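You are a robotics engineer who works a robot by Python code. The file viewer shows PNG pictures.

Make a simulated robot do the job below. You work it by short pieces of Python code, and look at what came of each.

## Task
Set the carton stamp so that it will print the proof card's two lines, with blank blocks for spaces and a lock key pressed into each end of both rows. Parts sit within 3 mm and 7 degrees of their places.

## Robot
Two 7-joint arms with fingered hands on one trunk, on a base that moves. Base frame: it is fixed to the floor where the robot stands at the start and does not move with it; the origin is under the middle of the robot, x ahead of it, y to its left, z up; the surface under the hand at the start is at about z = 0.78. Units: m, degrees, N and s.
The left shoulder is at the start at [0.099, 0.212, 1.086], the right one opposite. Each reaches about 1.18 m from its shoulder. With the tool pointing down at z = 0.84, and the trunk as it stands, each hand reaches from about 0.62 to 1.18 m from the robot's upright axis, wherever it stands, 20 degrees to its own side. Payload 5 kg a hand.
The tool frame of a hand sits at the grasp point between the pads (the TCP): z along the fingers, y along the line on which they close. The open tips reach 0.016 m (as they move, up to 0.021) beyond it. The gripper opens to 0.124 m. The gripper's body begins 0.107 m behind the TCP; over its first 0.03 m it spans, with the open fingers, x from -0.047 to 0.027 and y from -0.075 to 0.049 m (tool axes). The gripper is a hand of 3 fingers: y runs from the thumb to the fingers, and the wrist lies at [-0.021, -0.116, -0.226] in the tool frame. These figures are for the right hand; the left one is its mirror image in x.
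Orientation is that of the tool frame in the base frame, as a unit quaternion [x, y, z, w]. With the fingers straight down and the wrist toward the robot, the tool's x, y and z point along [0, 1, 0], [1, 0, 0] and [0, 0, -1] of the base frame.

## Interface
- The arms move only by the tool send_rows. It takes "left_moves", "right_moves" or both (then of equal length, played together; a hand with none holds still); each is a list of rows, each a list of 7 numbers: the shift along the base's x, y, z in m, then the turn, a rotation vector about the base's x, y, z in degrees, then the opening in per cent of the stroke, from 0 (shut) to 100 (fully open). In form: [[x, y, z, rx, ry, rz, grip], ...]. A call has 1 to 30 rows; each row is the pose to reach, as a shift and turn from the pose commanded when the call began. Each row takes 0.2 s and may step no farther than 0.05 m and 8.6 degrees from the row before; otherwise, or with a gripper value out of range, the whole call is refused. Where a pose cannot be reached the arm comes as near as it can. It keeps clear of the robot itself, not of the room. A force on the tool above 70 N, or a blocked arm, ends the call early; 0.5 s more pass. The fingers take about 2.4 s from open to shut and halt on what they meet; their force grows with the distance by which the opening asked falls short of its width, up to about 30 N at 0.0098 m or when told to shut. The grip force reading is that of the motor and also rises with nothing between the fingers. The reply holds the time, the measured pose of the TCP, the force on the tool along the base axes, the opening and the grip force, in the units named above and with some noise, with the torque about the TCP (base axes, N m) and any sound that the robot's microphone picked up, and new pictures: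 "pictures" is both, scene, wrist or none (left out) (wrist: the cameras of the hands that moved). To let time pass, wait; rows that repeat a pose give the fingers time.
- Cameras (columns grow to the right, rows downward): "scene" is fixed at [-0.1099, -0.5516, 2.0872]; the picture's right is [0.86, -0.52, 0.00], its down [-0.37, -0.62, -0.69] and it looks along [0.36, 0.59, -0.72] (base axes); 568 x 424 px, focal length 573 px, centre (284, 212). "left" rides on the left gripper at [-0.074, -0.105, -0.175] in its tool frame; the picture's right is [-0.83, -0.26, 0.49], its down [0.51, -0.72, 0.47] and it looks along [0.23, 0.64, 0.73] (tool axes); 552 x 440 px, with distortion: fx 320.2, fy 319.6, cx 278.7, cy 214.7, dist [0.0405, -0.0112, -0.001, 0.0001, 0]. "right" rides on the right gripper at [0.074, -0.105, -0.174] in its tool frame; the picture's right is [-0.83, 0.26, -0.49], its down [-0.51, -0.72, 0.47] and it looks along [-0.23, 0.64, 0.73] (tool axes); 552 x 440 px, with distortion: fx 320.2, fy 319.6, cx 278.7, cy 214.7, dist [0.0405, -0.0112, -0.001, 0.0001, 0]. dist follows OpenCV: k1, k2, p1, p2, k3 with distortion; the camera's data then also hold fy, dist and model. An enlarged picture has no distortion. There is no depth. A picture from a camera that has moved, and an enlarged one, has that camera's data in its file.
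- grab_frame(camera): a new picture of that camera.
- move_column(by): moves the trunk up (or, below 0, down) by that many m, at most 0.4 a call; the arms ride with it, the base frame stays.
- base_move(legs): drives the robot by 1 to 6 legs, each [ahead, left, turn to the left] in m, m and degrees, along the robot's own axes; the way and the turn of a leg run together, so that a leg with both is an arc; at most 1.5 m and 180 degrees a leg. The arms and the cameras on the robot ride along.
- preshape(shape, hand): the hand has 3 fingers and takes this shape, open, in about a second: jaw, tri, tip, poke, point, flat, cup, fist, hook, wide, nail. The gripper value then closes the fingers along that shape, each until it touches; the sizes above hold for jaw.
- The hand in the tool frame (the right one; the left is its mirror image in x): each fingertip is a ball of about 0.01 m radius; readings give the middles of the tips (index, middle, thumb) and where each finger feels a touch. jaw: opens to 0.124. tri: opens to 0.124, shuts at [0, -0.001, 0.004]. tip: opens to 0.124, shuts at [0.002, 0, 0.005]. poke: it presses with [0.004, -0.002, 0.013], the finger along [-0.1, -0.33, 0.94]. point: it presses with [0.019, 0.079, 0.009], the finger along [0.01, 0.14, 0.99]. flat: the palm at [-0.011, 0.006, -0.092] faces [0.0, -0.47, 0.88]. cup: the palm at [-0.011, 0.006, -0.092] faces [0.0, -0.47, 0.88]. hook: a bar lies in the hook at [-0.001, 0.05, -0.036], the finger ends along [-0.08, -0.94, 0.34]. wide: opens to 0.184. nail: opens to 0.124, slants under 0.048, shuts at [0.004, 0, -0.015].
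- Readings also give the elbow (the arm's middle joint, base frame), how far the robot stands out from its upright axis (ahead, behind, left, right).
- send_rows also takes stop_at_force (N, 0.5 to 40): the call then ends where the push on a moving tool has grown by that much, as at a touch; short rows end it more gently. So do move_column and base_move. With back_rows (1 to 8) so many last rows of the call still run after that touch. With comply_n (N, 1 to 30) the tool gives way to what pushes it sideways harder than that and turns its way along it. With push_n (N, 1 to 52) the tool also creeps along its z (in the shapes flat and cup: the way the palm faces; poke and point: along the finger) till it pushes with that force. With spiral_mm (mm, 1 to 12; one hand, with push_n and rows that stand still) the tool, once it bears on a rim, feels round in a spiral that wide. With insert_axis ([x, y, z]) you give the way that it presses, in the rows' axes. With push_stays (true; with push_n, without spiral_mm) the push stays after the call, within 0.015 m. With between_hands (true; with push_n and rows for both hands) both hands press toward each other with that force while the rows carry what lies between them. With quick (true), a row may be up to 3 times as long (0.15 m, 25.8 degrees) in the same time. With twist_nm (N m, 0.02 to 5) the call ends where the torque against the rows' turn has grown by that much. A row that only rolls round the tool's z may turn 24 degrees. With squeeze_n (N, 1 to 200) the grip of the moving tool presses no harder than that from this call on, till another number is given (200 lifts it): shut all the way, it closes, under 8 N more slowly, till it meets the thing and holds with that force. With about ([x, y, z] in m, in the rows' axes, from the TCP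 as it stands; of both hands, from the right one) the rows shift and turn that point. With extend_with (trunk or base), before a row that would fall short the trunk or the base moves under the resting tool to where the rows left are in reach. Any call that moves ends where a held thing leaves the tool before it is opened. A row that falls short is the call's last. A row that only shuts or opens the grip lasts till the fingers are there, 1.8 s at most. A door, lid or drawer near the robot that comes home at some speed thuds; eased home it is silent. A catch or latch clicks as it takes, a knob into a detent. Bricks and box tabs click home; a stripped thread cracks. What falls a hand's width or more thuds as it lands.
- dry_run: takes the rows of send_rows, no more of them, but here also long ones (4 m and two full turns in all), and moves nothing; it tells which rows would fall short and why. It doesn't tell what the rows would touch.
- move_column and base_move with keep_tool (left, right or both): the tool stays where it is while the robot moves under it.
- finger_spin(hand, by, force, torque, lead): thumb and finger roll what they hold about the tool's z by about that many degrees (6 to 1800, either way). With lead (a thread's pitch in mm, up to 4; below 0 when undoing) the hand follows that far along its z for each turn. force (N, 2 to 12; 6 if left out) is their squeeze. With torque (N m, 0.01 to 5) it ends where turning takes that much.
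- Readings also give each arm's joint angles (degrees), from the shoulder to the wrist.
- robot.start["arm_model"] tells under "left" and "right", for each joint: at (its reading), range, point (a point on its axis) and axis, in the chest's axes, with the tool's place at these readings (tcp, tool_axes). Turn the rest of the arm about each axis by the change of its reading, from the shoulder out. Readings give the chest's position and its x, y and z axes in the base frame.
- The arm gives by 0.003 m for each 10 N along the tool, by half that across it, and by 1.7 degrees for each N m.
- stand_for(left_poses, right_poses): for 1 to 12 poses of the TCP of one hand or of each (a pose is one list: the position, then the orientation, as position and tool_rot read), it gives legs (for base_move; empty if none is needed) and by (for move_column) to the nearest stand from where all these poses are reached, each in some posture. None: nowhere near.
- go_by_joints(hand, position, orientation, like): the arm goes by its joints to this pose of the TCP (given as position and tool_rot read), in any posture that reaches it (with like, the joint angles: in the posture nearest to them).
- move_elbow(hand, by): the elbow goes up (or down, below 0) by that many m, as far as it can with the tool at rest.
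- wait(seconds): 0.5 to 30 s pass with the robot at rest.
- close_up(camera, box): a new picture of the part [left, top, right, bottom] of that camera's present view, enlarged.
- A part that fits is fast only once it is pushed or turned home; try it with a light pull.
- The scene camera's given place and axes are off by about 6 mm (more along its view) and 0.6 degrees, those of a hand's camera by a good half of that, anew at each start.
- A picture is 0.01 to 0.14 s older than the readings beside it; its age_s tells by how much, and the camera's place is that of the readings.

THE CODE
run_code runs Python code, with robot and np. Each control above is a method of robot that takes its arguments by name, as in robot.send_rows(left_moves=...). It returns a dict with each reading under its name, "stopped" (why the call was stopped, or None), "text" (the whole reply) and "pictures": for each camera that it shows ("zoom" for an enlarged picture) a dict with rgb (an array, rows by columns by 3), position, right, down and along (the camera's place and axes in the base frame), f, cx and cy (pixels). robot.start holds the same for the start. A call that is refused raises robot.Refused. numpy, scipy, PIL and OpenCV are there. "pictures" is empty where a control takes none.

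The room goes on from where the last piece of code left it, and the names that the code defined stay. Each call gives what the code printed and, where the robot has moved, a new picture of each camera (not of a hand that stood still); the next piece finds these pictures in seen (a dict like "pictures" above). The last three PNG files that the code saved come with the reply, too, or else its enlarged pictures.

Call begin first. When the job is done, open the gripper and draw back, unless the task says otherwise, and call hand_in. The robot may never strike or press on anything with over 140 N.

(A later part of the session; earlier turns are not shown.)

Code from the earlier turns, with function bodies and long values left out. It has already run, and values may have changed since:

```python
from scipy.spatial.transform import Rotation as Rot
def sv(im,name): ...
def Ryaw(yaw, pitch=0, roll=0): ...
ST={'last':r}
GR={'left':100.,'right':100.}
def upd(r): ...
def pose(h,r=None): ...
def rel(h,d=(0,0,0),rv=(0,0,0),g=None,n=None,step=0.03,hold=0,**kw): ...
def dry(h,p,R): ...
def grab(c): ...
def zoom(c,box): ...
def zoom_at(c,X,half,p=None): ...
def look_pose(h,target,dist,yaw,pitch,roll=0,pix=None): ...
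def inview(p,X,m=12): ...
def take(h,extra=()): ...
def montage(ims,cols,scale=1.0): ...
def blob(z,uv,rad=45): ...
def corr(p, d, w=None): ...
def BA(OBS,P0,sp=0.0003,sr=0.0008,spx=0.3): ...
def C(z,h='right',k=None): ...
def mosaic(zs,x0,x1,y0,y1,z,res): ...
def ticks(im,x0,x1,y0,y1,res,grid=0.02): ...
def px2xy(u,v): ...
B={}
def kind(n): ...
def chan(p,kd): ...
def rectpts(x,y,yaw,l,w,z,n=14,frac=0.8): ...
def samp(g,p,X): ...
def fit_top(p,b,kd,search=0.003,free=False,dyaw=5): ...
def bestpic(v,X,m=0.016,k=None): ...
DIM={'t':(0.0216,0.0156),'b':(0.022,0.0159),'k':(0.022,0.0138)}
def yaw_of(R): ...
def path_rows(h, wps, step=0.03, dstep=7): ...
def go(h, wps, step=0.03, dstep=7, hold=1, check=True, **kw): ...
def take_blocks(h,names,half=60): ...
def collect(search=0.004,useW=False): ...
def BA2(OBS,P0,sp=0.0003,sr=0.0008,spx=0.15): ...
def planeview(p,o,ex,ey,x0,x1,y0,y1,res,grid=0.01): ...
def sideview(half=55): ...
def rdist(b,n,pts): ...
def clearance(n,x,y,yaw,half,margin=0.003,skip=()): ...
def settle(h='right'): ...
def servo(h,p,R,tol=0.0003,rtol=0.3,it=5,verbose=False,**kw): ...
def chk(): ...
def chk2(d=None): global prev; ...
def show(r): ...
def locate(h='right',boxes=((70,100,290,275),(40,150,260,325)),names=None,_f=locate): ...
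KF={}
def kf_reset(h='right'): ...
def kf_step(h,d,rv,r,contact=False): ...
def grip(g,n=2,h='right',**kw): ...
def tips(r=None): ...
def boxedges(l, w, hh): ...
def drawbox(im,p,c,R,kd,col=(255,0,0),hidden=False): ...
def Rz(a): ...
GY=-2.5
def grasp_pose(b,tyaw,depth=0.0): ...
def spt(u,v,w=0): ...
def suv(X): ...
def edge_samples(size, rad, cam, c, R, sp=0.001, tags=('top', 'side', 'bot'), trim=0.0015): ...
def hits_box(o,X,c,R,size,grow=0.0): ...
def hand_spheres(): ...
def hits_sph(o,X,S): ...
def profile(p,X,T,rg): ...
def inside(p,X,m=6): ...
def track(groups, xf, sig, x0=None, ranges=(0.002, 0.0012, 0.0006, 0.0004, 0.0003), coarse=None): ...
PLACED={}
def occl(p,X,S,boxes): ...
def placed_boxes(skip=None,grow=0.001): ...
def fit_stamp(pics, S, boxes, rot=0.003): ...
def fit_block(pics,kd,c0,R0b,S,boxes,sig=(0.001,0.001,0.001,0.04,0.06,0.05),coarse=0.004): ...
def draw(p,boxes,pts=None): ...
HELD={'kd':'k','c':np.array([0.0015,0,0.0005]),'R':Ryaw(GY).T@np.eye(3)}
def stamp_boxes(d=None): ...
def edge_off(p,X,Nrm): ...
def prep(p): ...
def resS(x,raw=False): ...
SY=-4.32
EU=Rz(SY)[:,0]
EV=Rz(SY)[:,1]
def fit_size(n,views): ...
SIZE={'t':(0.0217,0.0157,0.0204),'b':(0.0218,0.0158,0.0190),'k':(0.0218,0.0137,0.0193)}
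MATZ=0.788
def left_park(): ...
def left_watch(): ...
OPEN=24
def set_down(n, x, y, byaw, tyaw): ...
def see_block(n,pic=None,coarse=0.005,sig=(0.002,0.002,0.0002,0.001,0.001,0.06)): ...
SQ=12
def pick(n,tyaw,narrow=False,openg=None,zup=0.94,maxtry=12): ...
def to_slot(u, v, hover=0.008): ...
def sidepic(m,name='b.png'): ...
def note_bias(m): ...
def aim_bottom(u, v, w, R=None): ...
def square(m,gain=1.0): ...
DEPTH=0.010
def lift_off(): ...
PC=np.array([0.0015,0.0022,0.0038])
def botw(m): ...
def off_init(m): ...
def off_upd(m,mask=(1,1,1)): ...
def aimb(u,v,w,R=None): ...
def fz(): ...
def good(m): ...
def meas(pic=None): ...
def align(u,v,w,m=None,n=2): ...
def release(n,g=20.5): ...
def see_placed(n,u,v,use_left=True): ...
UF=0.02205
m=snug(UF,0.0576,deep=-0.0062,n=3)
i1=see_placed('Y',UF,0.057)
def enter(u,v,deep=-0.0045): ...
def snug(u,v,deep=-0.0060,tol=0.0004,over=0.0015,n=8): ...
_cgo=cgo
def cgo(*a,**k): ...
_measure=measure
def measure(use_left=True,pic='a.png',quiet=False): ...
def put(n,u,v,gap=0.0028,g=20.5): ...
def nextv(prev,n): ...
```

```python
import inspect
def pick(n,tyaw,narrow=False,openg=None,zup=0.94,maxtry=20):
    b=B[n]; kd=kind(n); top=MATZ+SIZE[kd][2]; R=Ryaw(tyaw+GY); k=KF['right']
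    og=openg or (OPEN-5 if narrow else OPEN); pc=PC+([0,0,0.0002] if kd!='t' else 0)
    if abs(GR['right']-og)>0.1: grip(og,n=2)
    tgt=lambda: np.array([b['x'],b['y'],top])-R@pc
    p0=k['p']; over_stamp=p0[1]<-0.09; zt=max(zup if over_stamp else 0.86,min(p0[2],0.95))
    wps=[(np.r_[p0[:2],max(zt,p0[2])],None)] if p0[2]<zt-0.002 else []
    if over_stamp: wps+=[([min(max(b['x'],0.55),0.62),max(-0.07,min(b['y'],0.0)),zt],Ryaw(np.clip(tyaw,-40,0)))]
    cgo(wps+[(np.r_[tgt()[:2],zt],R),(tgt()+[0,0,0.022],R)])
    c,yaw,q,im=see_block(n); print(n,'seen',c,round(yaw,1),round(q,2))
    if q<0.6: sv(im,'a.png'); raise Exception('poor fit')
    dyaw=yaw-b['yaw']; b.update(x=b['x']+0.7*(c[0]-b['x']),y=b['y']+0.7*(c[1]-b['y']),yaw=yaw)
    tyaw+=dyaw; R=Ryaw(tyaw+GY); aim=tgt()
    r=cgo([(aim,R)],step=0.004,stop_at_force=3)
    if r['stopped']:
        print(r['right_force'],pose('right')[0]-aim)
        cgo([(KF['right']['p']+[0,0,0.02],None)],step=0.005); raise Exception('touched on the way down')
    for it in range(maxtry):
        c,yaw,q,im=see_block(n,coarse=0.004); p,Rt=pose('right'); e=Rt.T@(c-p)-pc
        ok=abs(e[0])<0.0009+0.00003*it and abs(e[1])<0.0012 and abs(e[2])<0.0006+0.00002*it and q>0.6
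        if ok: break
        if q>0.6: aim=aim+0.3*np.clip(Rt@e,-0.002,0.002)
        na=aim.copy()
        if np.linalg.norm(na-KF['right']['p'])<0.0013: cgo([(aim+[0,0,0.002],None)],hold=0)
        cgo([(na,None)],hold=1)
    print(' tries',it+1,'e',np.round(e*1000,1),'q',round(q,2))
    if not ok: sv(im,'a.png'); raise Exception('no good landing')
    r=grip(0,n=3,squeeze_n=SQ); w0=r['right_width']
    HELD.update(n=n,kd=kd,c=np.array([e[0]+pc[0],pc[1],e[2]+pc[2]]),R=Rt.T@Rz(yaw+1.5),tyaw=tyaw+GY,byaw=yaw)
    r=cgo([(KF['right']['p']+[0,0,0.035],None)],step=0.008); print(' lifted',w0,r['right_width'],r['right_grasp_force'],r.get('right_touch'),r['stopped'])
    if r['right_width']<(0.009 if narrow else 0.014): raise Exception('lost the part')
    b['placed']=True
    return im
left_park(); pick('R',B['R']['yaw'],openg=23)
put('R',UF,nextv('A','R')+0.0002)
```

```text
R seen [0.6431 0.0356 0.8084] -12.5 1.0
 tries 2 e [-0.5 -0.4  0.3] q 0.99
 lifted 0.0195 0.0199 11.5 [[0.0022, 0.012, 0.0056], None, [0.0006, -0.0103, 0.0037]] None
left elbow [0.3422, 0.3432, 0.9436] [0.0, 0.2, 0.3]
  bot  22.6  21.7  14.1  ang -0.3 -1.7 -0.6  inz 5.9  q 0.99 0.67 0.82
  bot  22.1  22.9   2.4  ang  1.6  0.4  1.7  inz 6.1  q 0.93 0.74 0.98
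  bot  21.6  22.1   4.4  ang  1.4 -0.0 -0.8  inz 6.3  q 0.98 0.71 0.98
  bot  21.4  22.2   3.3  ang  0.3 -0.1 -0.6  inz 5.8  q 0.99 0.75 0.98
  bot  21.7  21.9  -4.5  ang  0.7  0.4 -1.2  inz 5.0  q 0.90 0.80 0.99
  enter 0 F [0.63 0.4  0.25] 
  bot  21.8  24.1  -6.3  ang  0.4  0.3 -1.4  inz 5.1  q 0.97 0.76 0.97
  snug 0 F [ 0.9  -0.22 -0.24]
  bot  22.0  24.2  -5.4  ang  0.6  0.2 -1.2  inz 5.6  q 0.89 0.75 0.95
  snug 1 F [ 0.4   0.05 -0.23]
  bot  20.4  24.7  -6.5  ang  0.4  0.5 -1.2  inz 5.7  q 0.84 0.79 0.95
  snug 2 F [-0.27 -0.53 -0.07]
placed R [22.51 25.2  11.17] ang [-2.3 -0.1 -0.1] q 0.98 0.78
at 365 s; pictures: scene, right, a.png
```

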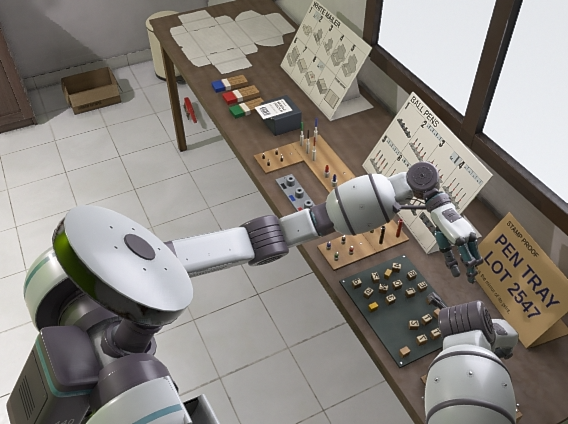

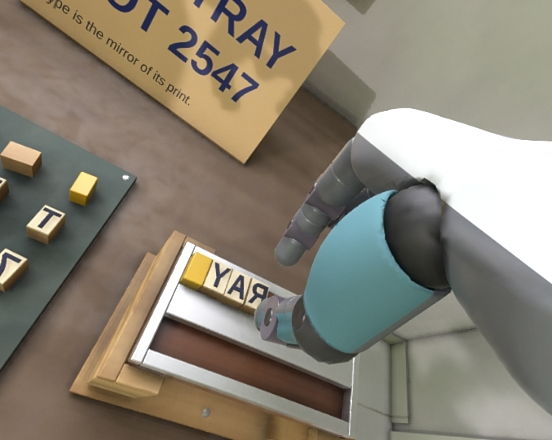

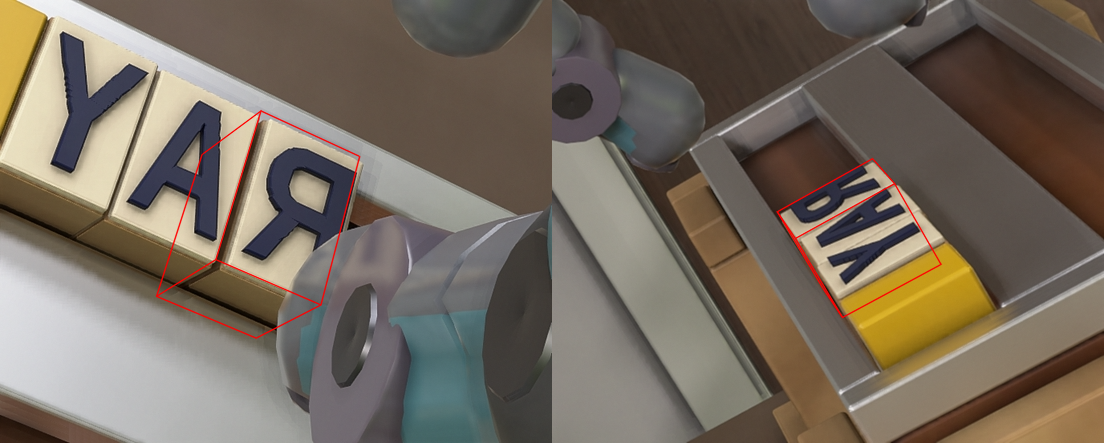

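```python
PLACED['R']['uvw']=(0.022,0.0245,0.0104)
def set_down(n,x,y,tyaw):
    R=Ryaw(tyaw); hh=SIZE[kind(n)][2]; byaw=HELD['byaw']+tyaw-HELD['tyaw']; byaw=(byaw+180)%360-180
    p=np.array([x,y,MATZ+hh])-R@HELD['c']; p0=KF['right']['p']; ya=HELD['tyaw']
    cgo([(np.r_[p0[:2],0.865],None),(np.r_[(p0[:2]+p[:2])/2,0.87],Ryaw((ya+tyaw)/2)),(np.r_[p[:2],0.865],R),(p+[0,0,0.006],R)])
    r=cgo([(p+[0,0,-0.003],None)],step=0.001,hold=1,stop_at_force=1.5,contact=True); print(' set dz',round(pose('right')[0][2]-p[2],4))
    grip(OPEN if HELD.get('long') else OPEN-5,n=3)
    cgo([(KF['right']['p']+[0,0,0.012],None)],step=0.004); cgo([(KF['right']['p']+[0,0,0.014],None)],step=0.01)
    B[n].update(x=x,y=y,yaw=byaw,placed=False); settle()
    c,yaw,q,im=see_block(n,sig=(0.002,0.002,0.0002,0.001,0.001,0.08)); print(' now',c,round(yaw,1),round(q,2))
    if q>0.6: B[n].update(x=c[0],y=c[1],yaw=yaw)
    return im
def free_at(n,x,y,byaw):
    l,w=DIM[kind(n)]
    return [(float(a),m) for a,m in clearance(n,x,y,byaw,l/2)+clearance(n,x,y,byaw+90,w/2)]
print(free_at('T1',0.575,0.035,0))
left_park()
i1=pick('T1',B['T1']['yaw']-90,narrow=True)
i2=set_down('T1',0.575,0.035,-92)
sv(montage([i1,i2],2,0.8),'a.png')
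```

```text
[(17.3, '2'), (38.2, '2'), (17.4, '3'), (5.3, '2')]
T1 seen [ 0.637  -0.0084  0.8084] 0.1 1.0
 tries 1 e [ 0.2 -1.  -0.6] q 0.76
 lifted 0.0147 0.0132 12.1 [[0.0017, 0.0075, 0.0059], None, [0.0015, -0.0082, 0.0043]] None
  STOP stopped in row 9 (right hand): the force on the tool changed by as much as  [0.6, 0.7, 0.0]
 set dz 0.0003
 now [0.5747 0.0366 0.8083] 1.9 0.98
at 388 s; pictures: scene, right, left, a.png
```

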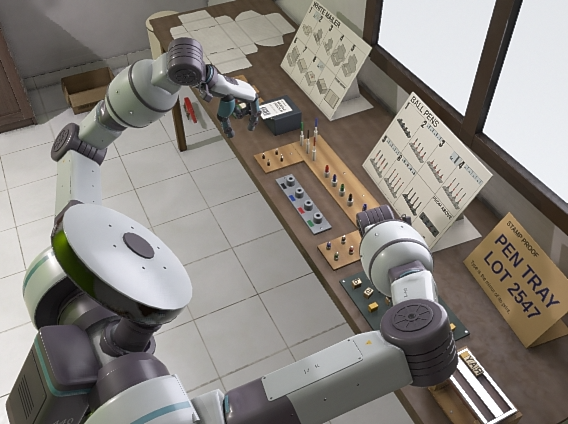

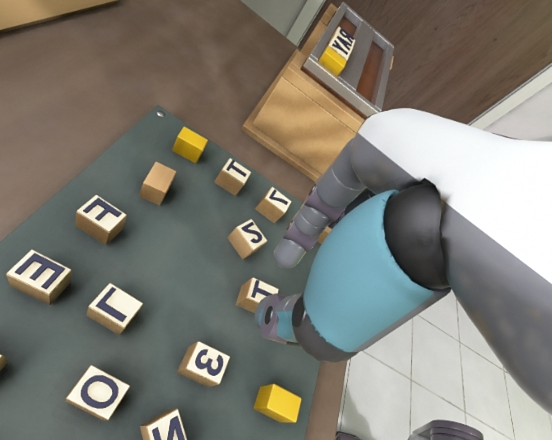

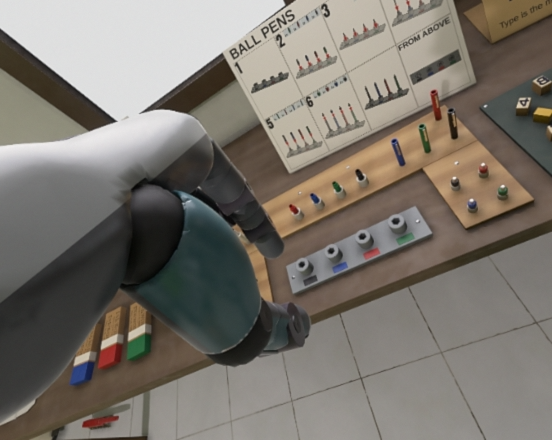

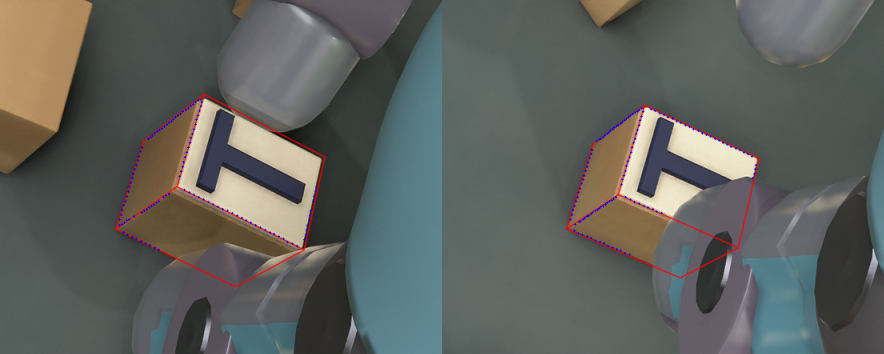

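```python
print(ST['last']['right_elbow'],ST['last']['right_joint angles'])
def survey(names,pic='a.png',vc=None):
    v0=PLACED[names[-1]]['uvw'][1] if vc is None else vc
    cgo([(KF['right']['p']+[0,0,0.012],None),(spt(0.02,v0-0.045,0.07),Ryaw(SY-8,12))]); settle()
    S=hand_spheres(); fr=grab('right'); bx=placed_boxes(grow=0.0015)
    zs=[C(zoom_at('right',spt(0,0.07),70,fr)),C(zoom_at('right',spt(0,v0),70,fr)),C(zoom_at('right',spt(0,(v0+0.07)/2),100,fr))]
    zs,back,Rw,q1=fit_stamp(zs,S,bx); out=[]; s=''
    for n in names:
        u,v,w=PLACED[n]['uvw']; X=spt(u,v,w); kd=kind(n)
        cand=[z for z in zs if inview(z,X,0.016*z['f']/np.linalg.norm(X-z['position']))]
        if not cand: continue
        z=max(cand,key=lambda z:z['f'])
        f=fit_top(z,{'x':X[0],'y':X[1],'z':X[2],'yaw':SY},kd,search=0.0016,dyaw=0); q=suv([f['x'],f['y'],f['z']])
        s+='%s u%.1f v%.1f a%.1f g%.1f | '%(n,q[0]*1000,q[1]*1000,f['yaw']-SY,f['good'].mean())
        if f['good'].mean()>0.55: PLACED[n]['uvw']=(q[0],q[1],w)
    print('survey q%.2f'%q1,s)
    im=planeview(zs[2],spt(0,0,0.010),-EV,-EU,-0.09,0.09,-0.045,0.045,0.00022,0)
    if pic: sv(im,pic)
    return zs
ROW={1:['k4','Y','A','R'],2:[]}
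def put(n,row,v,gap=0.0028,g=20.5):
    u=UF if row==1 else -UF
    to_slot(u,v-gap,0.014); left_watch(); settle()
    m=align(u,v-gap,0.004); m=enter(u,v-gap); m=snug(u,v)
    release(n,g); PLACED[n]={'uvw':(u,min(m['bot'][1],v+0.0005),SIZE[kind(n)][2]-DEPTH)}; ROW[row].append(n)
    survey(ROW[row])
pick('T1',B['T1']['yaw'])
put('T1',1,nextv('R','T1')+0.0002)
```

```text
[0.3518, -0.2115, 1.2162] [139.8, 15.6, -116.9, 87.6, -87.1, 103.0, -21.5]
T1 seen [0.5739 0.0379 0.8084] 1.8 1.0
 tries 2 e [-0.7  1.  -0.5] q 1.0
 lifted 0.0195 0.0195 12.1 [[0.0016, 0.0105, 0.0042], None, [0.0021, -0.0124, 0.004]] None
left elbow [0.3418, 0.343, 0.9436] [0.2, 0.8, 0.3]
  bot  19.1   5.2  11.9  ang -0.4 -0.1  1.3  inz 5.9  q 0.94 0.67 0.97
  bot  23.1   6.0   2.5  ang  0.4 -0.5  0.2  inz 7.4  q 1.00 0.74 0.96
  bot  23.1   6.2   4.6  ang  0.7 -0.3  0.2  inz 6.0  q 0.95 0.74 1.00
  bot  22.3   5.7  -5.9  ang  0.8  0.4 -0.4  inz 8.1  q 0.92 0.79 0.95
  enter 0 F [ 0.09 -0.16  0.06] 
  bot  24.1   7.8  -8.4  ang  0.6  0.4 -0.0  inz 6.2  q 0.96 0.82 0.86
  snug 0 F [-0.34 -0.64  0.11]
  bot  22.0   7.2  -6.3  ang -2.6  1.8 -0.8  inz 7.4  q 0.97 0.81 0.99
  snug 1 F [0.16 0.05 0.11]
  bot  22.0   7.2  -6.3  ang -2.6  1.8 -1.3  inz 7.4  q 0.97 0.76 0.99
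  snug 2 F [ 0.18 -0.27 -0.04]
  bot  21.9   8.4  -6.9  ang  0.3  2.7 -1.5  inz 7.7  q 0.98 0.82 0.96
  snug 3 F [-0.28 -0.68 -0.04]
survey q0.92 k4 u23.1 v72.7 a0.8 g0.5 | Y u22.7 v57.2 a-0.1 g0.8 | A u22.2 v41.2 a-0.1 g0.7 | R u22.6 v25.3 a-0.2 g0.7 | T1 u22.2 v8.7 a-1.4 g0.8 |
at 426 s; pictures: scene, right, left, a.png
```

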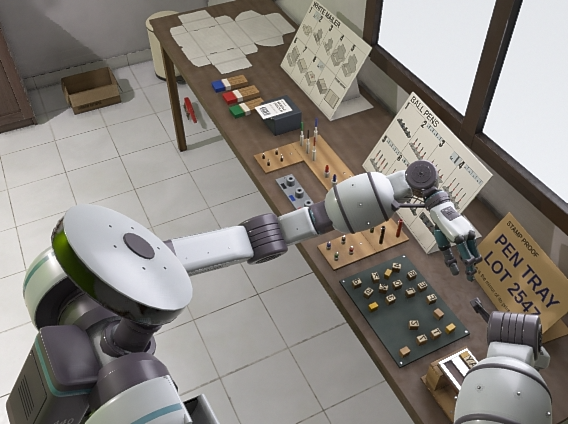

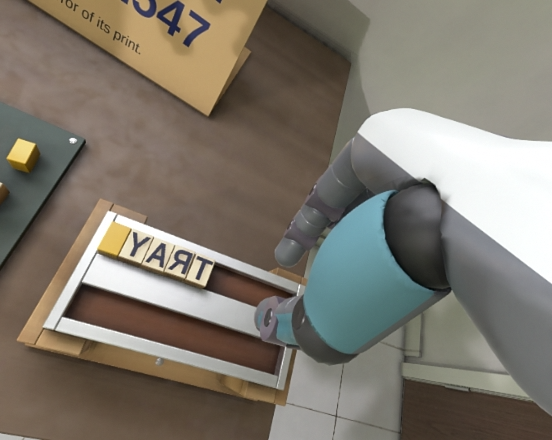

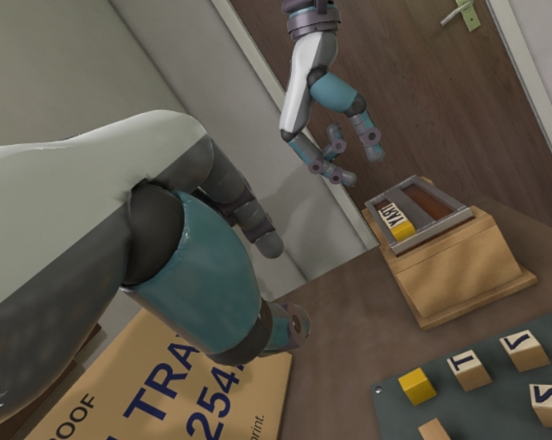

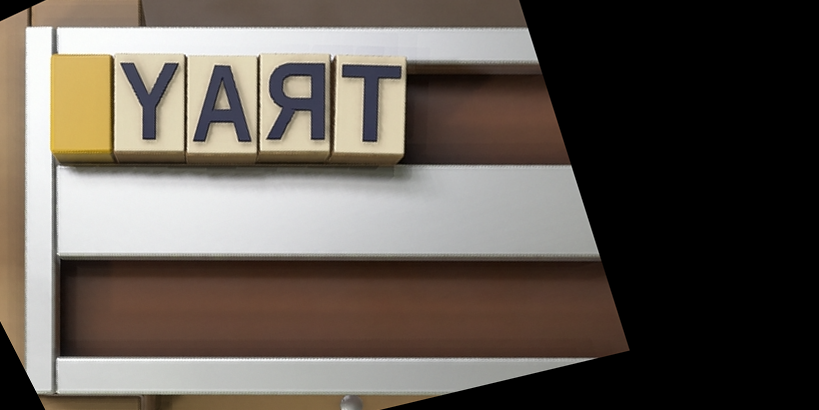

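```python
PC=np.array([0.0015,0.0022,0.0031])
B['b1']['yaw']-=180
left_park(); pick('b1',B['b1']['yaw'])
put('b1',1,nextv('T1','b1')+0.0004)
```

```text
b1 seen [ 0.674  -0.0107  0.807 ] -85.2 0.99
 tries 1 e [ 0.1  0.2 -0.3] q 0.99
 lifted 0.0179 0.0179 12.1 [[0.0009, 0.0097, 0.0052], None, [0.0004, -0.012, 0.0032]] None
left elbow [0.3467, 0.348, 0.9416] [-0.5, 0.2, -0.4]
  bot  19.1  -7.4  12.2  ang  1.2 -0.1 -0.6  inz 4.6  q 0.93 0.69 0.98
  bot  22.7  -9.8   5.2  ang  0.2  0.1 -0.5  inz 6.5  q 0.96 0.68 0.98
  bot  22.6  -9.8   5.2  ang  0.3  0.4 -0.2  inz 6.6  q 0.96 0.67 0.96
  STOP stopped in row 10 (right hand): the force on the tool changed by as much as [-0.2, -0.1, 1.0]
  bot  22.4  -9.6  -2.5  ang  0.6  1.0 -0.7  inz 5.1  q 0.95 0.70 0.99
  enter 0 F [-0.32  0.23  0.12] stopped
  bot  21.9  -7.6  -6.3  ang -1.6  1.4 -0.6  inz 5.2  q 0.90 0.72 0.97
  snug 0 F [ 0.45 -0.41  1.08]
  bot  21.7 -13.8  -7.3  ang -2.8  0.3 -0.3  inz 6.8  q 0.92 0.70 0.96
  snug 1 F [ 0.06  0.15 -0.13]
  bot  19.8 -13.9  -8.4  ang -2.7  0.8 -1.0  inz 7.2  q 0.89 0.70 0.92
  snug 2 F [ 0.01 -0.13  0.53]
  bot  20.9  -6.4  -4.7  ang -3.0  0.9 -0.9  inz 6.1  q 0.89 0.71 0.96
  snug 3 F [ 0.19 -1.49 -0.15]
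  bot  20.6  -6.7  -5.9  ang -3.3  1.7 -0.5  inz 4.3  q 0.88 0.71 0.94
  snug 4 F [ 0.56 -1.05 -0.25]
survey q0.92 k4 u23.0 v72.8 a1.0 g0.4 | Y u22.6 v57.2 a-0.1 g0.8 | A u22.1 v41.3 a-0.1 g0.7 | R u22.6 v25.3 a0.2 g0.6 | T1 u22.0 v9.2 a0.0 g0.7 | b1 u22.1 v-7.2 a0.4 g0.8 |
at 470 s; pictures: scene, right, left, a.png
```

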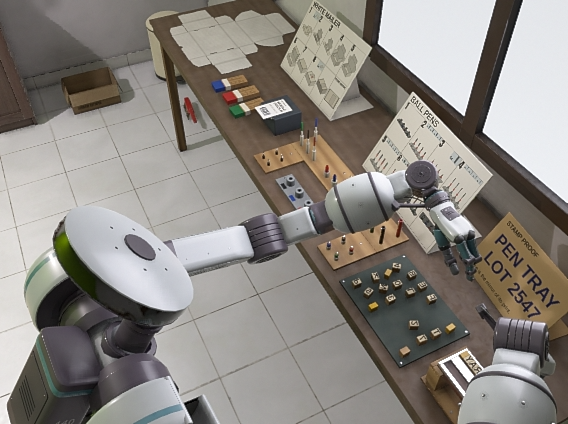

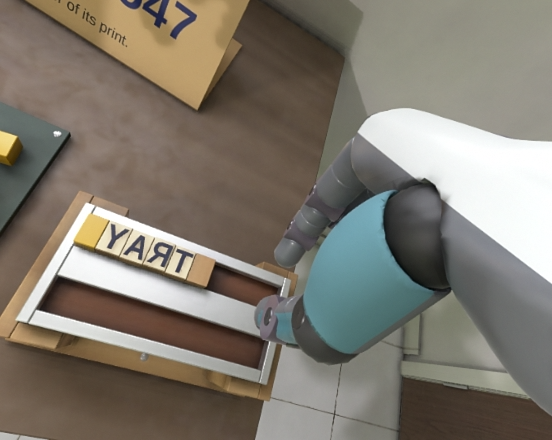

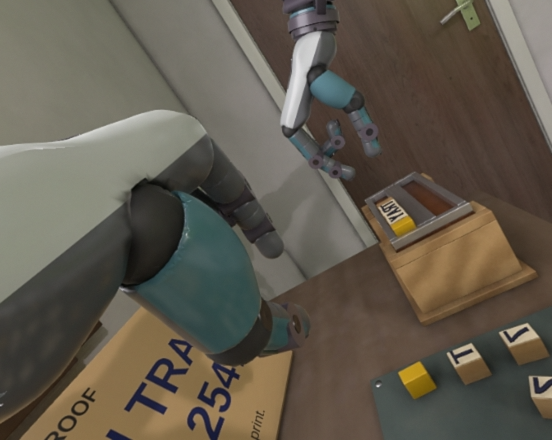

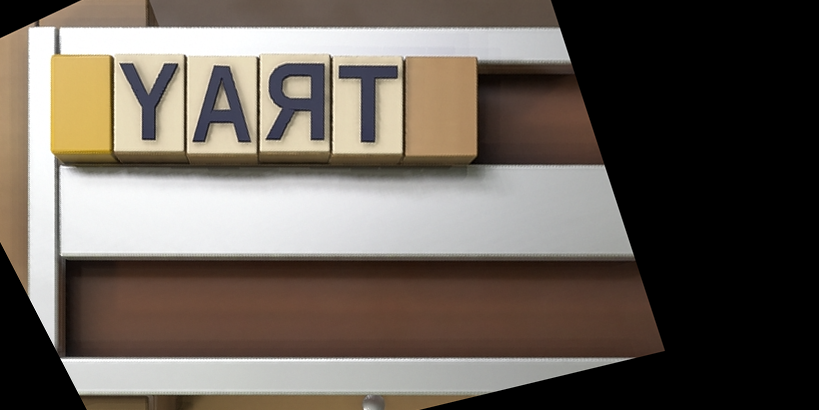

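```python
def _measure(use_left=True,pic='a.png',quiet=False):
    p,R=pose('right'); kd=HELD['kd']; c0=p+R@HELD['c']; Rb=R@HELD['R']; S=hand_spheres()
    tgt=c0+[0,0,-0.012]; bx=placed_boxes()+[(c0,Rb,SIZE[kd],0.003)]
    fr=grab('right'); v=suv(p)[1]
    pr0=[C(zoom_at('right',tgt,50,fr)),C(zoom_at('right',spt(0,0.072),75,fr))]
    if v<0.03: pr0.append(C(zoom_at('right',spt(-0.01,v+0.01),95,fr)))
    pr,back,Rw,q1=fit_stamp(pr0,S,bx,0.0018); pics=[pr[0]]; q2=1
    pt=back(p); Rt=Rw@R; c0=back(c0); Rb=Rw@Rb; S=[(back(c),r_) for c,r_ in S]
    if np.linalg.norm(pt-p)>0.0045: print('  stamp fit far off',pt-p); q1=0
    if use_left:
        fl=grab('left'); pl=[C(zoom_at('left',tgt,46,fl),'left'),C(zoom_at('left',spt(0,0),75,fl),'left')]
        pl,_,_,q2=fit_stamp(pl,S,bx,0.005); pics.append(pl[0])
    SB=[(spt(*c),Rz(SY),sz,0.0005) for c,sz in stamp_boxes()]
    c,Rb,sd,q,info=fit_block(pics,kd,c0,Rb,S,placed_boxes()+SB)
    if q1>0.5 and q>0.6: HELD['c']=Rt.T@(c-pt); HELD['R']=Rt.T@Rb
    bot=suv(c+Rb@[0,0,-SIZE[kd][2]]); ang=Rot.from_matrix(Rz(SY).T@Rb).as_rotvec(degrees=True)
    if pic:
        sv(montage([draw(pp,[(c,Rb,SIZE[kd],(255,0,0))]+[(a,b_,s_,(0,255,255)) for a,b_,s_,_ in SB],i) for pp,i in info],2),pic)
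    return {'c':c,'R':Rb,'bot':bot,'top':suv(c),'ang':ang,'pt':pt,'Rt':Rt,'q':(q1,q2,q),'pics':pics,'sd':sd}
left_park(); pick('N',B['N']['yaw'],openg=23)
put('N',1,nextv('b1','N')+0.0001)
```

```text
N seen [0.5999 0.1293 0.8084] -46.2 1.0
 tries 3 e [-0.4  1.   0.4] q 0.98
 lifted 0.0165 0.0165 11.5 [[0.0019, 0.0111, 0.005], None, [0.0003, -0.011, 0.004]] None
left elbow [0.3483, 0.3465, 0.9418] [0.1, 0.1, -0.1]
  bot  20.0 -28.2  13.3  ang -5.3  0.5  0.2  inz 4.5  q 0.98 0.65 0.76
  bot  22.4 -22.5   5.8  ang  2.8  0.2 -0.5  inz 2.9  q 0.92 0.68 0.98
  bot  22.7 -24.5   6.5  ang  0.5 -0.3 -0.7  inz 2.0  q 0.93 0.68 0.92
  bot  24.5 -24.2  -4.6  ang  1.6  0.0 -0.6  inz 3.0  q 0.92 0.69 0.80
  enter 0 F [-0.06 -0.01  0.05] 
  bot  24.1 -22.3  -5.2  ang  0.5  0.8 -0.8  inz 2.7  q 0.92 0.69 0.87
  snug 0 F [ 0.2  -0.9   0.63]
survey q0.95 k4 u23.0 v72.9 a1.1 g0.5 | Y u22.6 v57.3 a0.4 g0.7 | A u22.1 v41.3 a0.1 g0.7 | R u20.2 v25.4 a-0.0 g0.7 | T1 u22.0 v9.3 a-0.3 g0.7 | b1 u20.4 v-9.0 a-0.5 g0.5 | N u22.1 v-23.0 a-0.8 g0.8 |
at 511 s; pictures: scene, right, left, a.png
```

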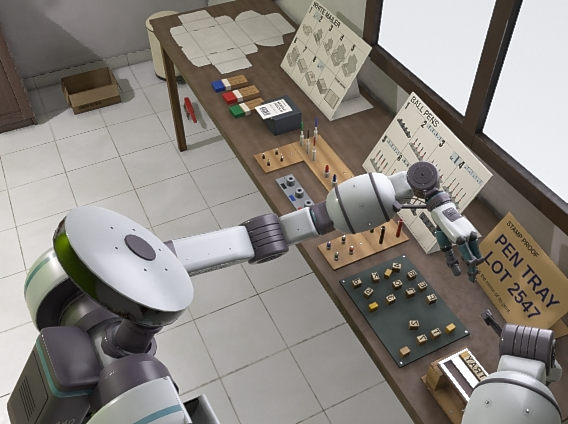

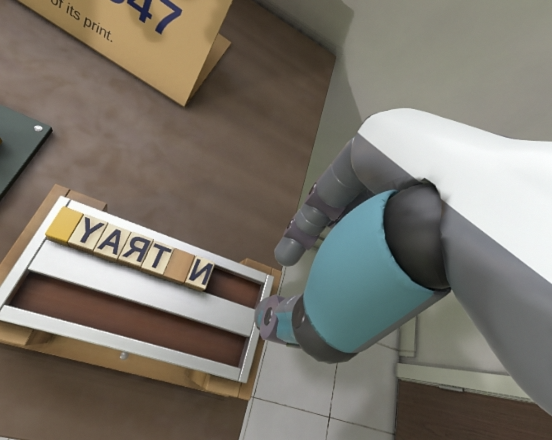

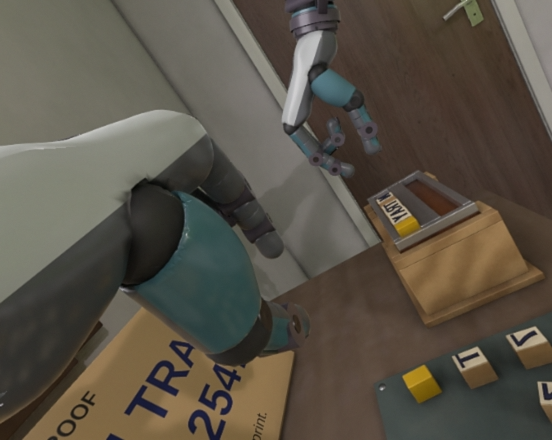

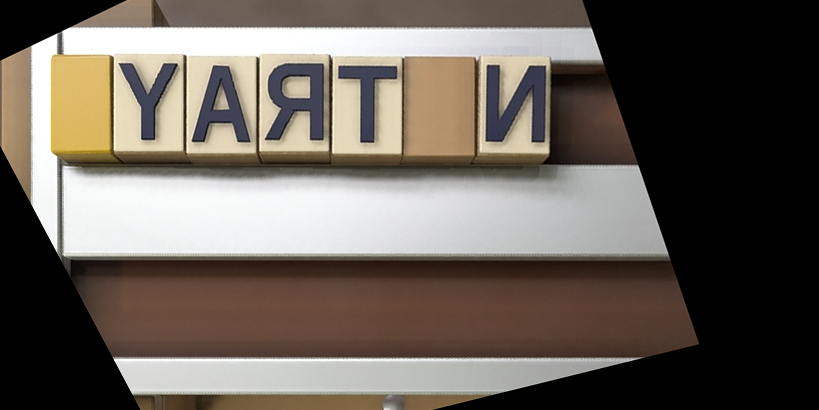

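```python
PLACED['b1']['uvw']=(UF,-0.0068,0.009); PLACED['R']['uvw']=(UF,0.0253,0.0104)
print(free_at('L',0.615,0.025,-85),free_at('P',0.55,0.03,-85))
left_park()
i1=pick('L',B['L']['yaw']-270,narrow=True,openg=18)
i2=set_down('L',0.615,0.028,5)
sv(montage([i1,i2],2,0.7),'a.png')
```

```text
[(-2.4, '2'), (21.7, '3'), (29.1, '2'), (3.7, '2')] [(22.8, '2'), (21.3, 'k3'), (20.4, '2'), (50.7, 'k3')]
L seen [0.6551 0.0805 0.8084] 170.3 1.0
 tries 2 e [-0.   1.   0.5] q 0.99
 lifted 0.0124 0.0107 11.6 [[0.0024, 0.0071, 0.0052], None, [0.0006, -0.0084, 0.004]] None
  STOP stopped in row 10 (right hand): the force on the tool changed by as much as [0.1, 0.8, 0.5]
 set dz -0.001
 now [0.613  0.0294 0.8084] -81.7 1.0
at 539 s; pictures: scene, right, left, a.png
```

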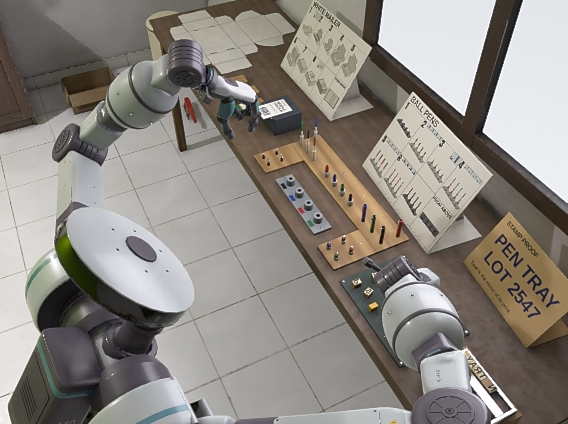

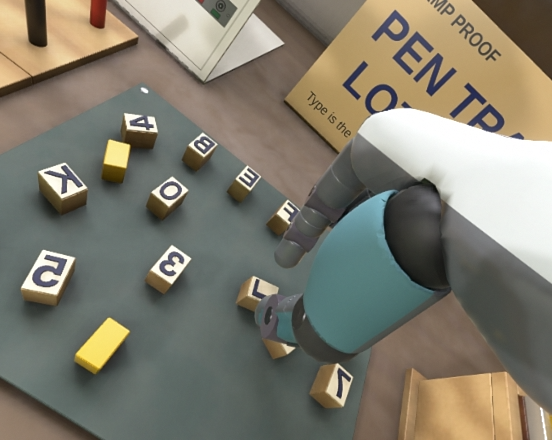

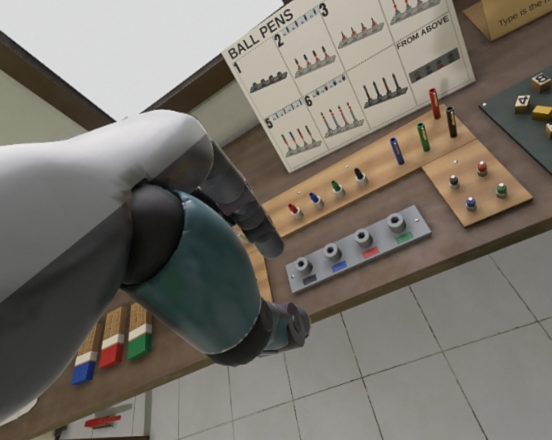

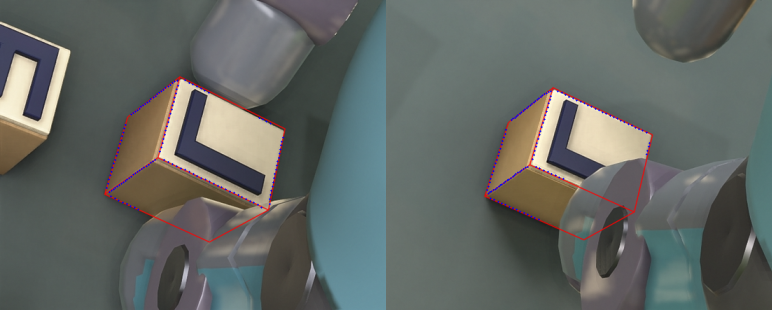

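```python
print(free_at('P',0.548,0.025,-85))
i1=pick('P',B['P']['yaw']-270,narrow=True)
print(ST['last']['right_elbow'],ST['last']['right_joint angles'])
i2=set_down('P',0.548,0.025,5)
sv(montage([i1,i2],2,0.6),'b.png')
pick('E',B['E']['yaw'])
put('E',1,nextv('N','E')+0.0001)
```

```text
[(23.7, '2'), (26.5, 'k3'), (18.2, '2'), (52.6, '2')]
P seen [0.5476 0.1824 0.8084] 172.4 1.0
 tries 10 e [ 0.2  0.8 -0.4] q 0.98
 lifted 0.0126 0.0126 12.3 [[0.002, 0.0088, 0.0053], None, [0.0013, -0.0069, 0.0029]] None
[0.363, -0.0774, 1.2144] [140.3, -0.6, -115.9, 75.6, -74.7, 105.8, -11.0]
  STOP stopped in row 9 (right hand): the force on the tool changed by as much as  [0.1, -0.6, 0.5]
 set dz -0.0009
 now [0.5454 0.0243 0.8084] -81.6 1.0
E seen [0.6961 0.0804 0.8084] -4.5 1.0
 tries 1 e [-0.9 -0.5 -0.5] q 1.0
 lifted 0.0197 0.0187 11.8 [[0.0019, 0.0106, 0.005], None, [0.0005, -0.0118, 0.0036]] None
left elbow [0.3483, 0.3491, 0.9399] [0.3, -0.4, -0.7]
  bot  20.1 -39.8  10.8  ang  0.8 -0.5  0.4  inz 4.8  q 0.94 0.66 0.93
  bot  21.8 -41.5   4.6  ang  1.5  1.3 -2.3  inz 3.7  q 0.95 0.64 0.89
  bot  22.3 -41.9   6.3  ang -0.7 -1.0  0.5  inz 3.8  q 0.94 0.65 0.89
  bot  22.1 -41.2  -4.5  ang  1.3 -0.4  0.2  inz 3.0  q 0.93 0.67 0.94
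  enter 0 F [ 0.22 -0.05 -0.16] 
  bot  22.5 -38.3  -5.7  ang  0.2 -0.5 -1.3  inz 4.1  q 0.94 0.66 0.87
  snug 0 F [-0.85 -0.23  0.08]
survey q0.97 Y u22.5 v57.3 a0.1 g0.8 | A u22.1 v41.3 a-0.2 g0.7 | R u22.5 v25.3 a0.1 g0.8 | T1 u22.0 v9.4 a-0.4 g0.7 | b1 u20.7 v-8.8 a-0.7 g0.4 | N u22.1 v-22.9 a-0.6 g0.7 | E u22.5 v-39.9 a0.9 g0.7 |
at 602 s; pictures: scene, right, left, b.png, a.png
```

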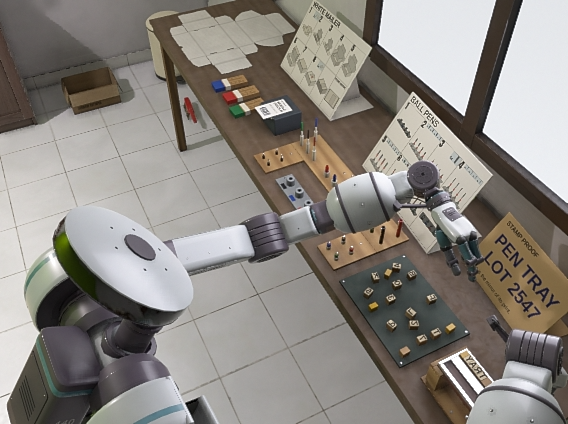

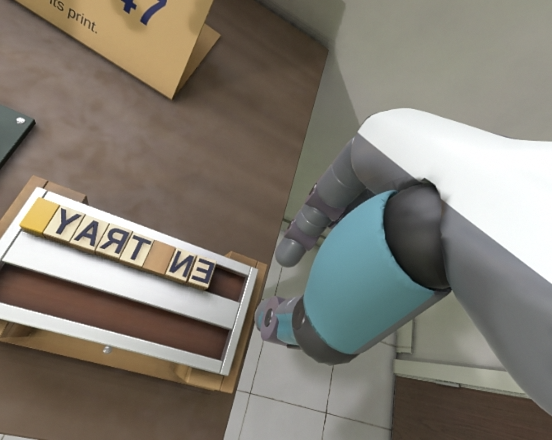

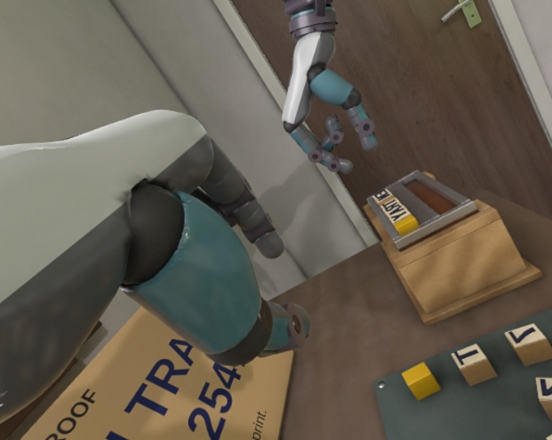

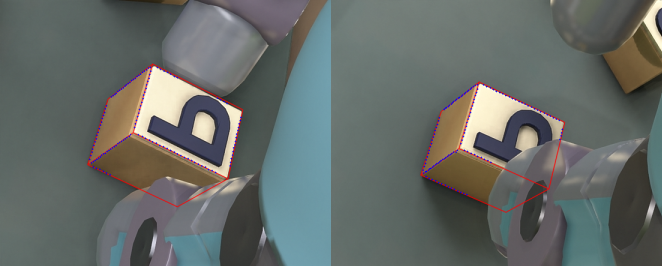

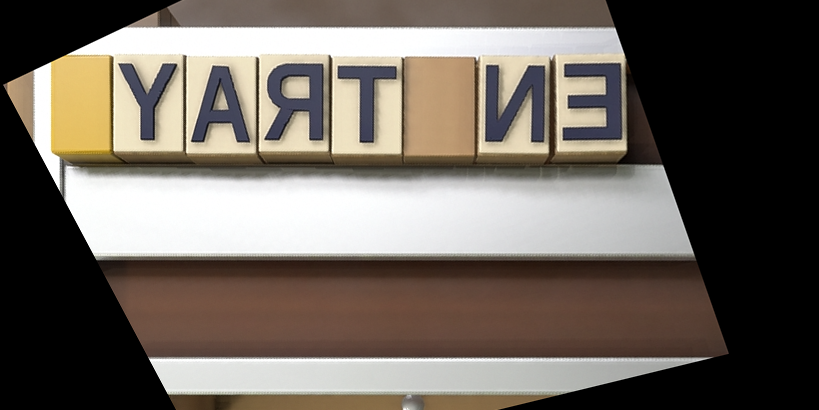

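```python
_survey=survey
def survey(names,pic='a.png',vc=None):
    old={n:PLACED[n]['uvw'] for n in names}
    v0=max(PLACED[names[-1]]['uvw'][1],-0.02) if vc is None else vc
    cgo([(KF['right']['p']+[0,0,0.012],None),(spt(0.02,v0-0.055,0.10),Ryaw(SY-8,14))]); settle()
    S=hand_spheres(); fr=grab('right'); bx=placed_boxes(grow=0.0015)
    zs=[C(zoom_at('right',spt(0,vv),60,fr)) for vv in (0.065,0.0,-0.06)]+[C(zoom_at('right',spt(0,0.005),125,fr))]
    zs,back,Rw,q1=fit_stamp(zs,S,bx); s=''
    for n in names:
        u,v,w=PLACED[n]['uvw']; X=spt(u,v,w); kd=kind(n)
        cand=[z for z in zs if inview(z,X,0.015*z['f']/np.linalg.norm(X-z['position']))]
        if not cand: continue
        z=max(cand,key=lambda z:z['f'])
        f=fit_top(z,{'x':X[0],'y':X[1],'z':X[2],'yaw':SY},kd,search=0.0012 if n==names[-1] else 0.0008,dyaw=0); q=suv([f['x'],f['y'],f['z']])
        s+='%s %.1f %.1f a%.1f g%.1f|'%(n,q[0]*1000,q[1]*1000,f['yaw']-SY,f['good'].mean())
        if f['good'].mean()>0.6: PLACED[n]['uvw']=(u,q[1],w)
    print('survey q%.2f'%q1,s)
    im=planeview(zs[3],spt(0,0,0.010),-EV,-EU,-0.09,0.09,-0.045,0.045,0.00022,0)
    if pic: sv(im,pic)
    return zs
left_park(); pick('P',B['P']['yaw'])
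to_slot(UF,-0.0590,0.014); left_watch(); settle()
m=align(UF,-0.0590,0.004); m=enter(UF,-0.0590); m=snug(UF,-0.0545)
release('P'); PLACED['P']={'uvw':(UF,-0.0553,0.0104)}; ROW[1].append('P'); zs=survey(ROW[1])
```

```text
P seen [0.5456 0.0241 0.8084] -80.8 1.0
 tries 4 e [ 0.2  0.6 -0.1] q 0.99
 lifted 0.0182 0.0182 12.4 [[0.0013, 0.0102, 0.0049], None, [0.0005, -0.0118, 0.0039]] None
left elbow [0.3475, 0.3479, 0.9413] [-1.2, 0.0, -0.1]
  bot  19.8 -58.7  12.0  ang  0.4  0.3 -0.1  inz 4.8  q 0.94 0.68 0.96
  bot  21.7 -58.1   4.3  ang  1.5 -0.1 -0.7  inz 4.9  q 0.94 0.67 0.97
  bot  22.0 -59.3   5.0  ang -0.5  0.5  0.6  inz 5.8  q 0.95 0.67 0.85
  bot  21.8 -58.3  -4.2  ang  0.4  0.6 -0.5  inz 3.4  q 0.95 0.70 0.93
  enter 0 F [-0.16  0.31  0.34] 
  bot  21.7 -54.5  -5.3  ang  0.8  0.7 -0.4  inz 3.8  q 0.93 0.71 0.95
  snug 0 F [-0.09  0.06 -0.23]
survey q0.96 k4 22.9 70.6 a-0.9 g0.2|Y 22.5 57.3 a0.1 g0.7|A 22.0 41.3 a-0.2 g0.8|R 22.5 25.4 a0.7 g0.5|T1 21.9 9.4 a0.1 g0.6|b1 22.0 -6.7 a0.7 g0.6|N 22.1 -23.0 a-0.6 g0.8|E 22.4 -39.4 a-0.2 g0.7|P 22.4 -56.8 a0.2 g1.0|
at 645 s; pictures: scene, right, a.png
```

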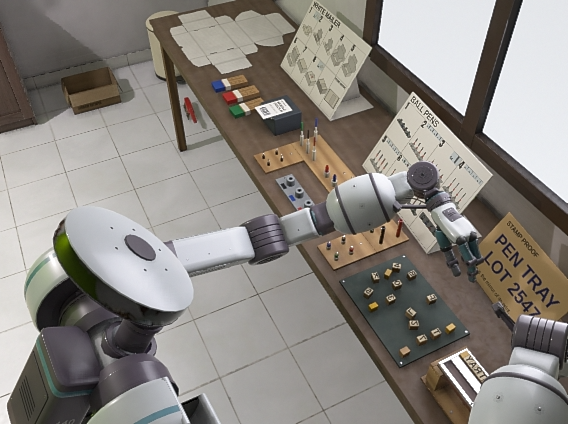

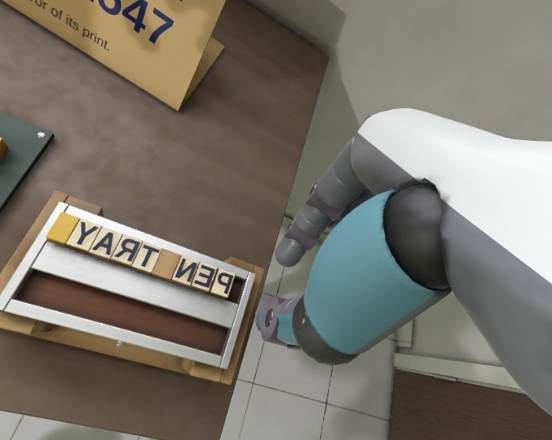

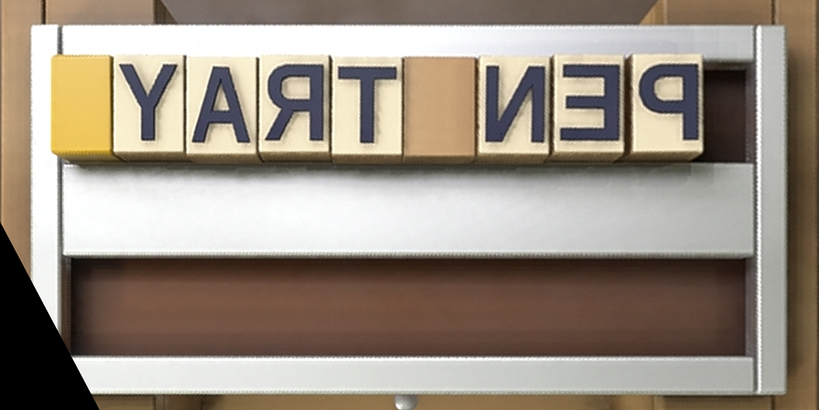

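```python
def _measure(use_left=True,pic='a.png',quiet=False):
    p,R=pose('right'); kd=HELD['kd']; c0=p+R@HELD['c']; Rb=R@HELD['R']; S=hand_spheres()
    tgt=c0+[0,0,-0.012]; bx=placed_boxes()+[(c0,Rb,SIZE[kd],0.003)]
    fr=grab('right'); u,v=suv(p)[:2]
    pr0=[C(zoom_at('right',tgt,50,fr)),C(zoom_at('right',spt(0,0.072),75,fr))]
    if v<0.03: pr0.append(C(zoom_at('right',spt(-0.01,v+0.01),95,fr)))
    if v<-0.03: pr0.append(C(zoom_at('right',spt(-0.025 if u>0 else 0.0,-0.078),50,fr)))
    pr,back,Rw,q1=fit_stamp(pr0,S,bx,0.0018); pics=[pr[0]]; q2=1
    pt=back(p); Rt=Rw@R; c0=back(c0); Rb=Rw@Rb; S=[(back(c),r_) for c,r_ in S]
    if np.linalg.norm(pt-p)>0.0045: print('  stamp fit far off',pt-p); q1=0
    if use_left:
        fl=grab('left'); pl=[C(zoom_at('left',tgt,46,fl),'left'),C(zoom_at('left',spt(0,0),75,fl),'left')]
        pl,_,_,q2=fit_stamp(pl,S,bx,0.005); pics.append(pl[0])
    SB=[(spt(*c),Rz(SY),sz,0.0005) for c,sz in stamp_boxes()]
    c,Rb,sd,q,info=fit_block(pics,kd,c0,Rb,S,placed_boxes()+SB)
    if q1>0.5 and q>0.6: HELD['c']=Rt.T@(c-pt); HELD['R']=Rt.T@Rb
    bot=suv(c+Rb@[0,0,-SIZE[kd][2]]); ang=Rot.from_matrix(Rz(SY).T@Rb).as_rotvec(degrees=True)
    if pic:
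        bxs=[(c,Rb,SIZE[kd],(255,0,0))]+[(a,b_,s_,(0,255,255)) for a,b_,s_,_ in SB+placed_boxes()]
        sv(montage([draw(pp,bxs,i) for pp,i in info]+([draw(pr[-1],bxs)] if v<-0.03 else []),3),pic)
    return {'c':c,'R':Rb,'bot':bot,'top':suv(c),'ang':ang,'pt':pt,'Rt':Rt,'q':(q1,q2,q),'pics':pics,'sd':sd,'pr':pr}
left_park(); pick('k3',B['k3']['yaw'])
to_slot(UF,-0.0755,0.015); left_watch(); settle()
m=measure()
```

```text
k3 seen [0.541  0.0945 0.8073] -4.9 0.86
 tries 3 e [-0.9 -1.   0.3] q 0.74
 lifted 0.019 0.0188 11.5 [[0.0022, 0.0109, 0.0047], None, [0.0012, -0.0109, 0.0026]] None
left elbow [0.346, 0.3529, 0.9413] [0.0, 0.3, -0.2]
  bot  20.0 -74.9  14.4  ang  1.0  1.3 -0.8  inz 4.9  q 0.91 0.71 0.89
at 671 s; pictures: scene, right, a.png
```

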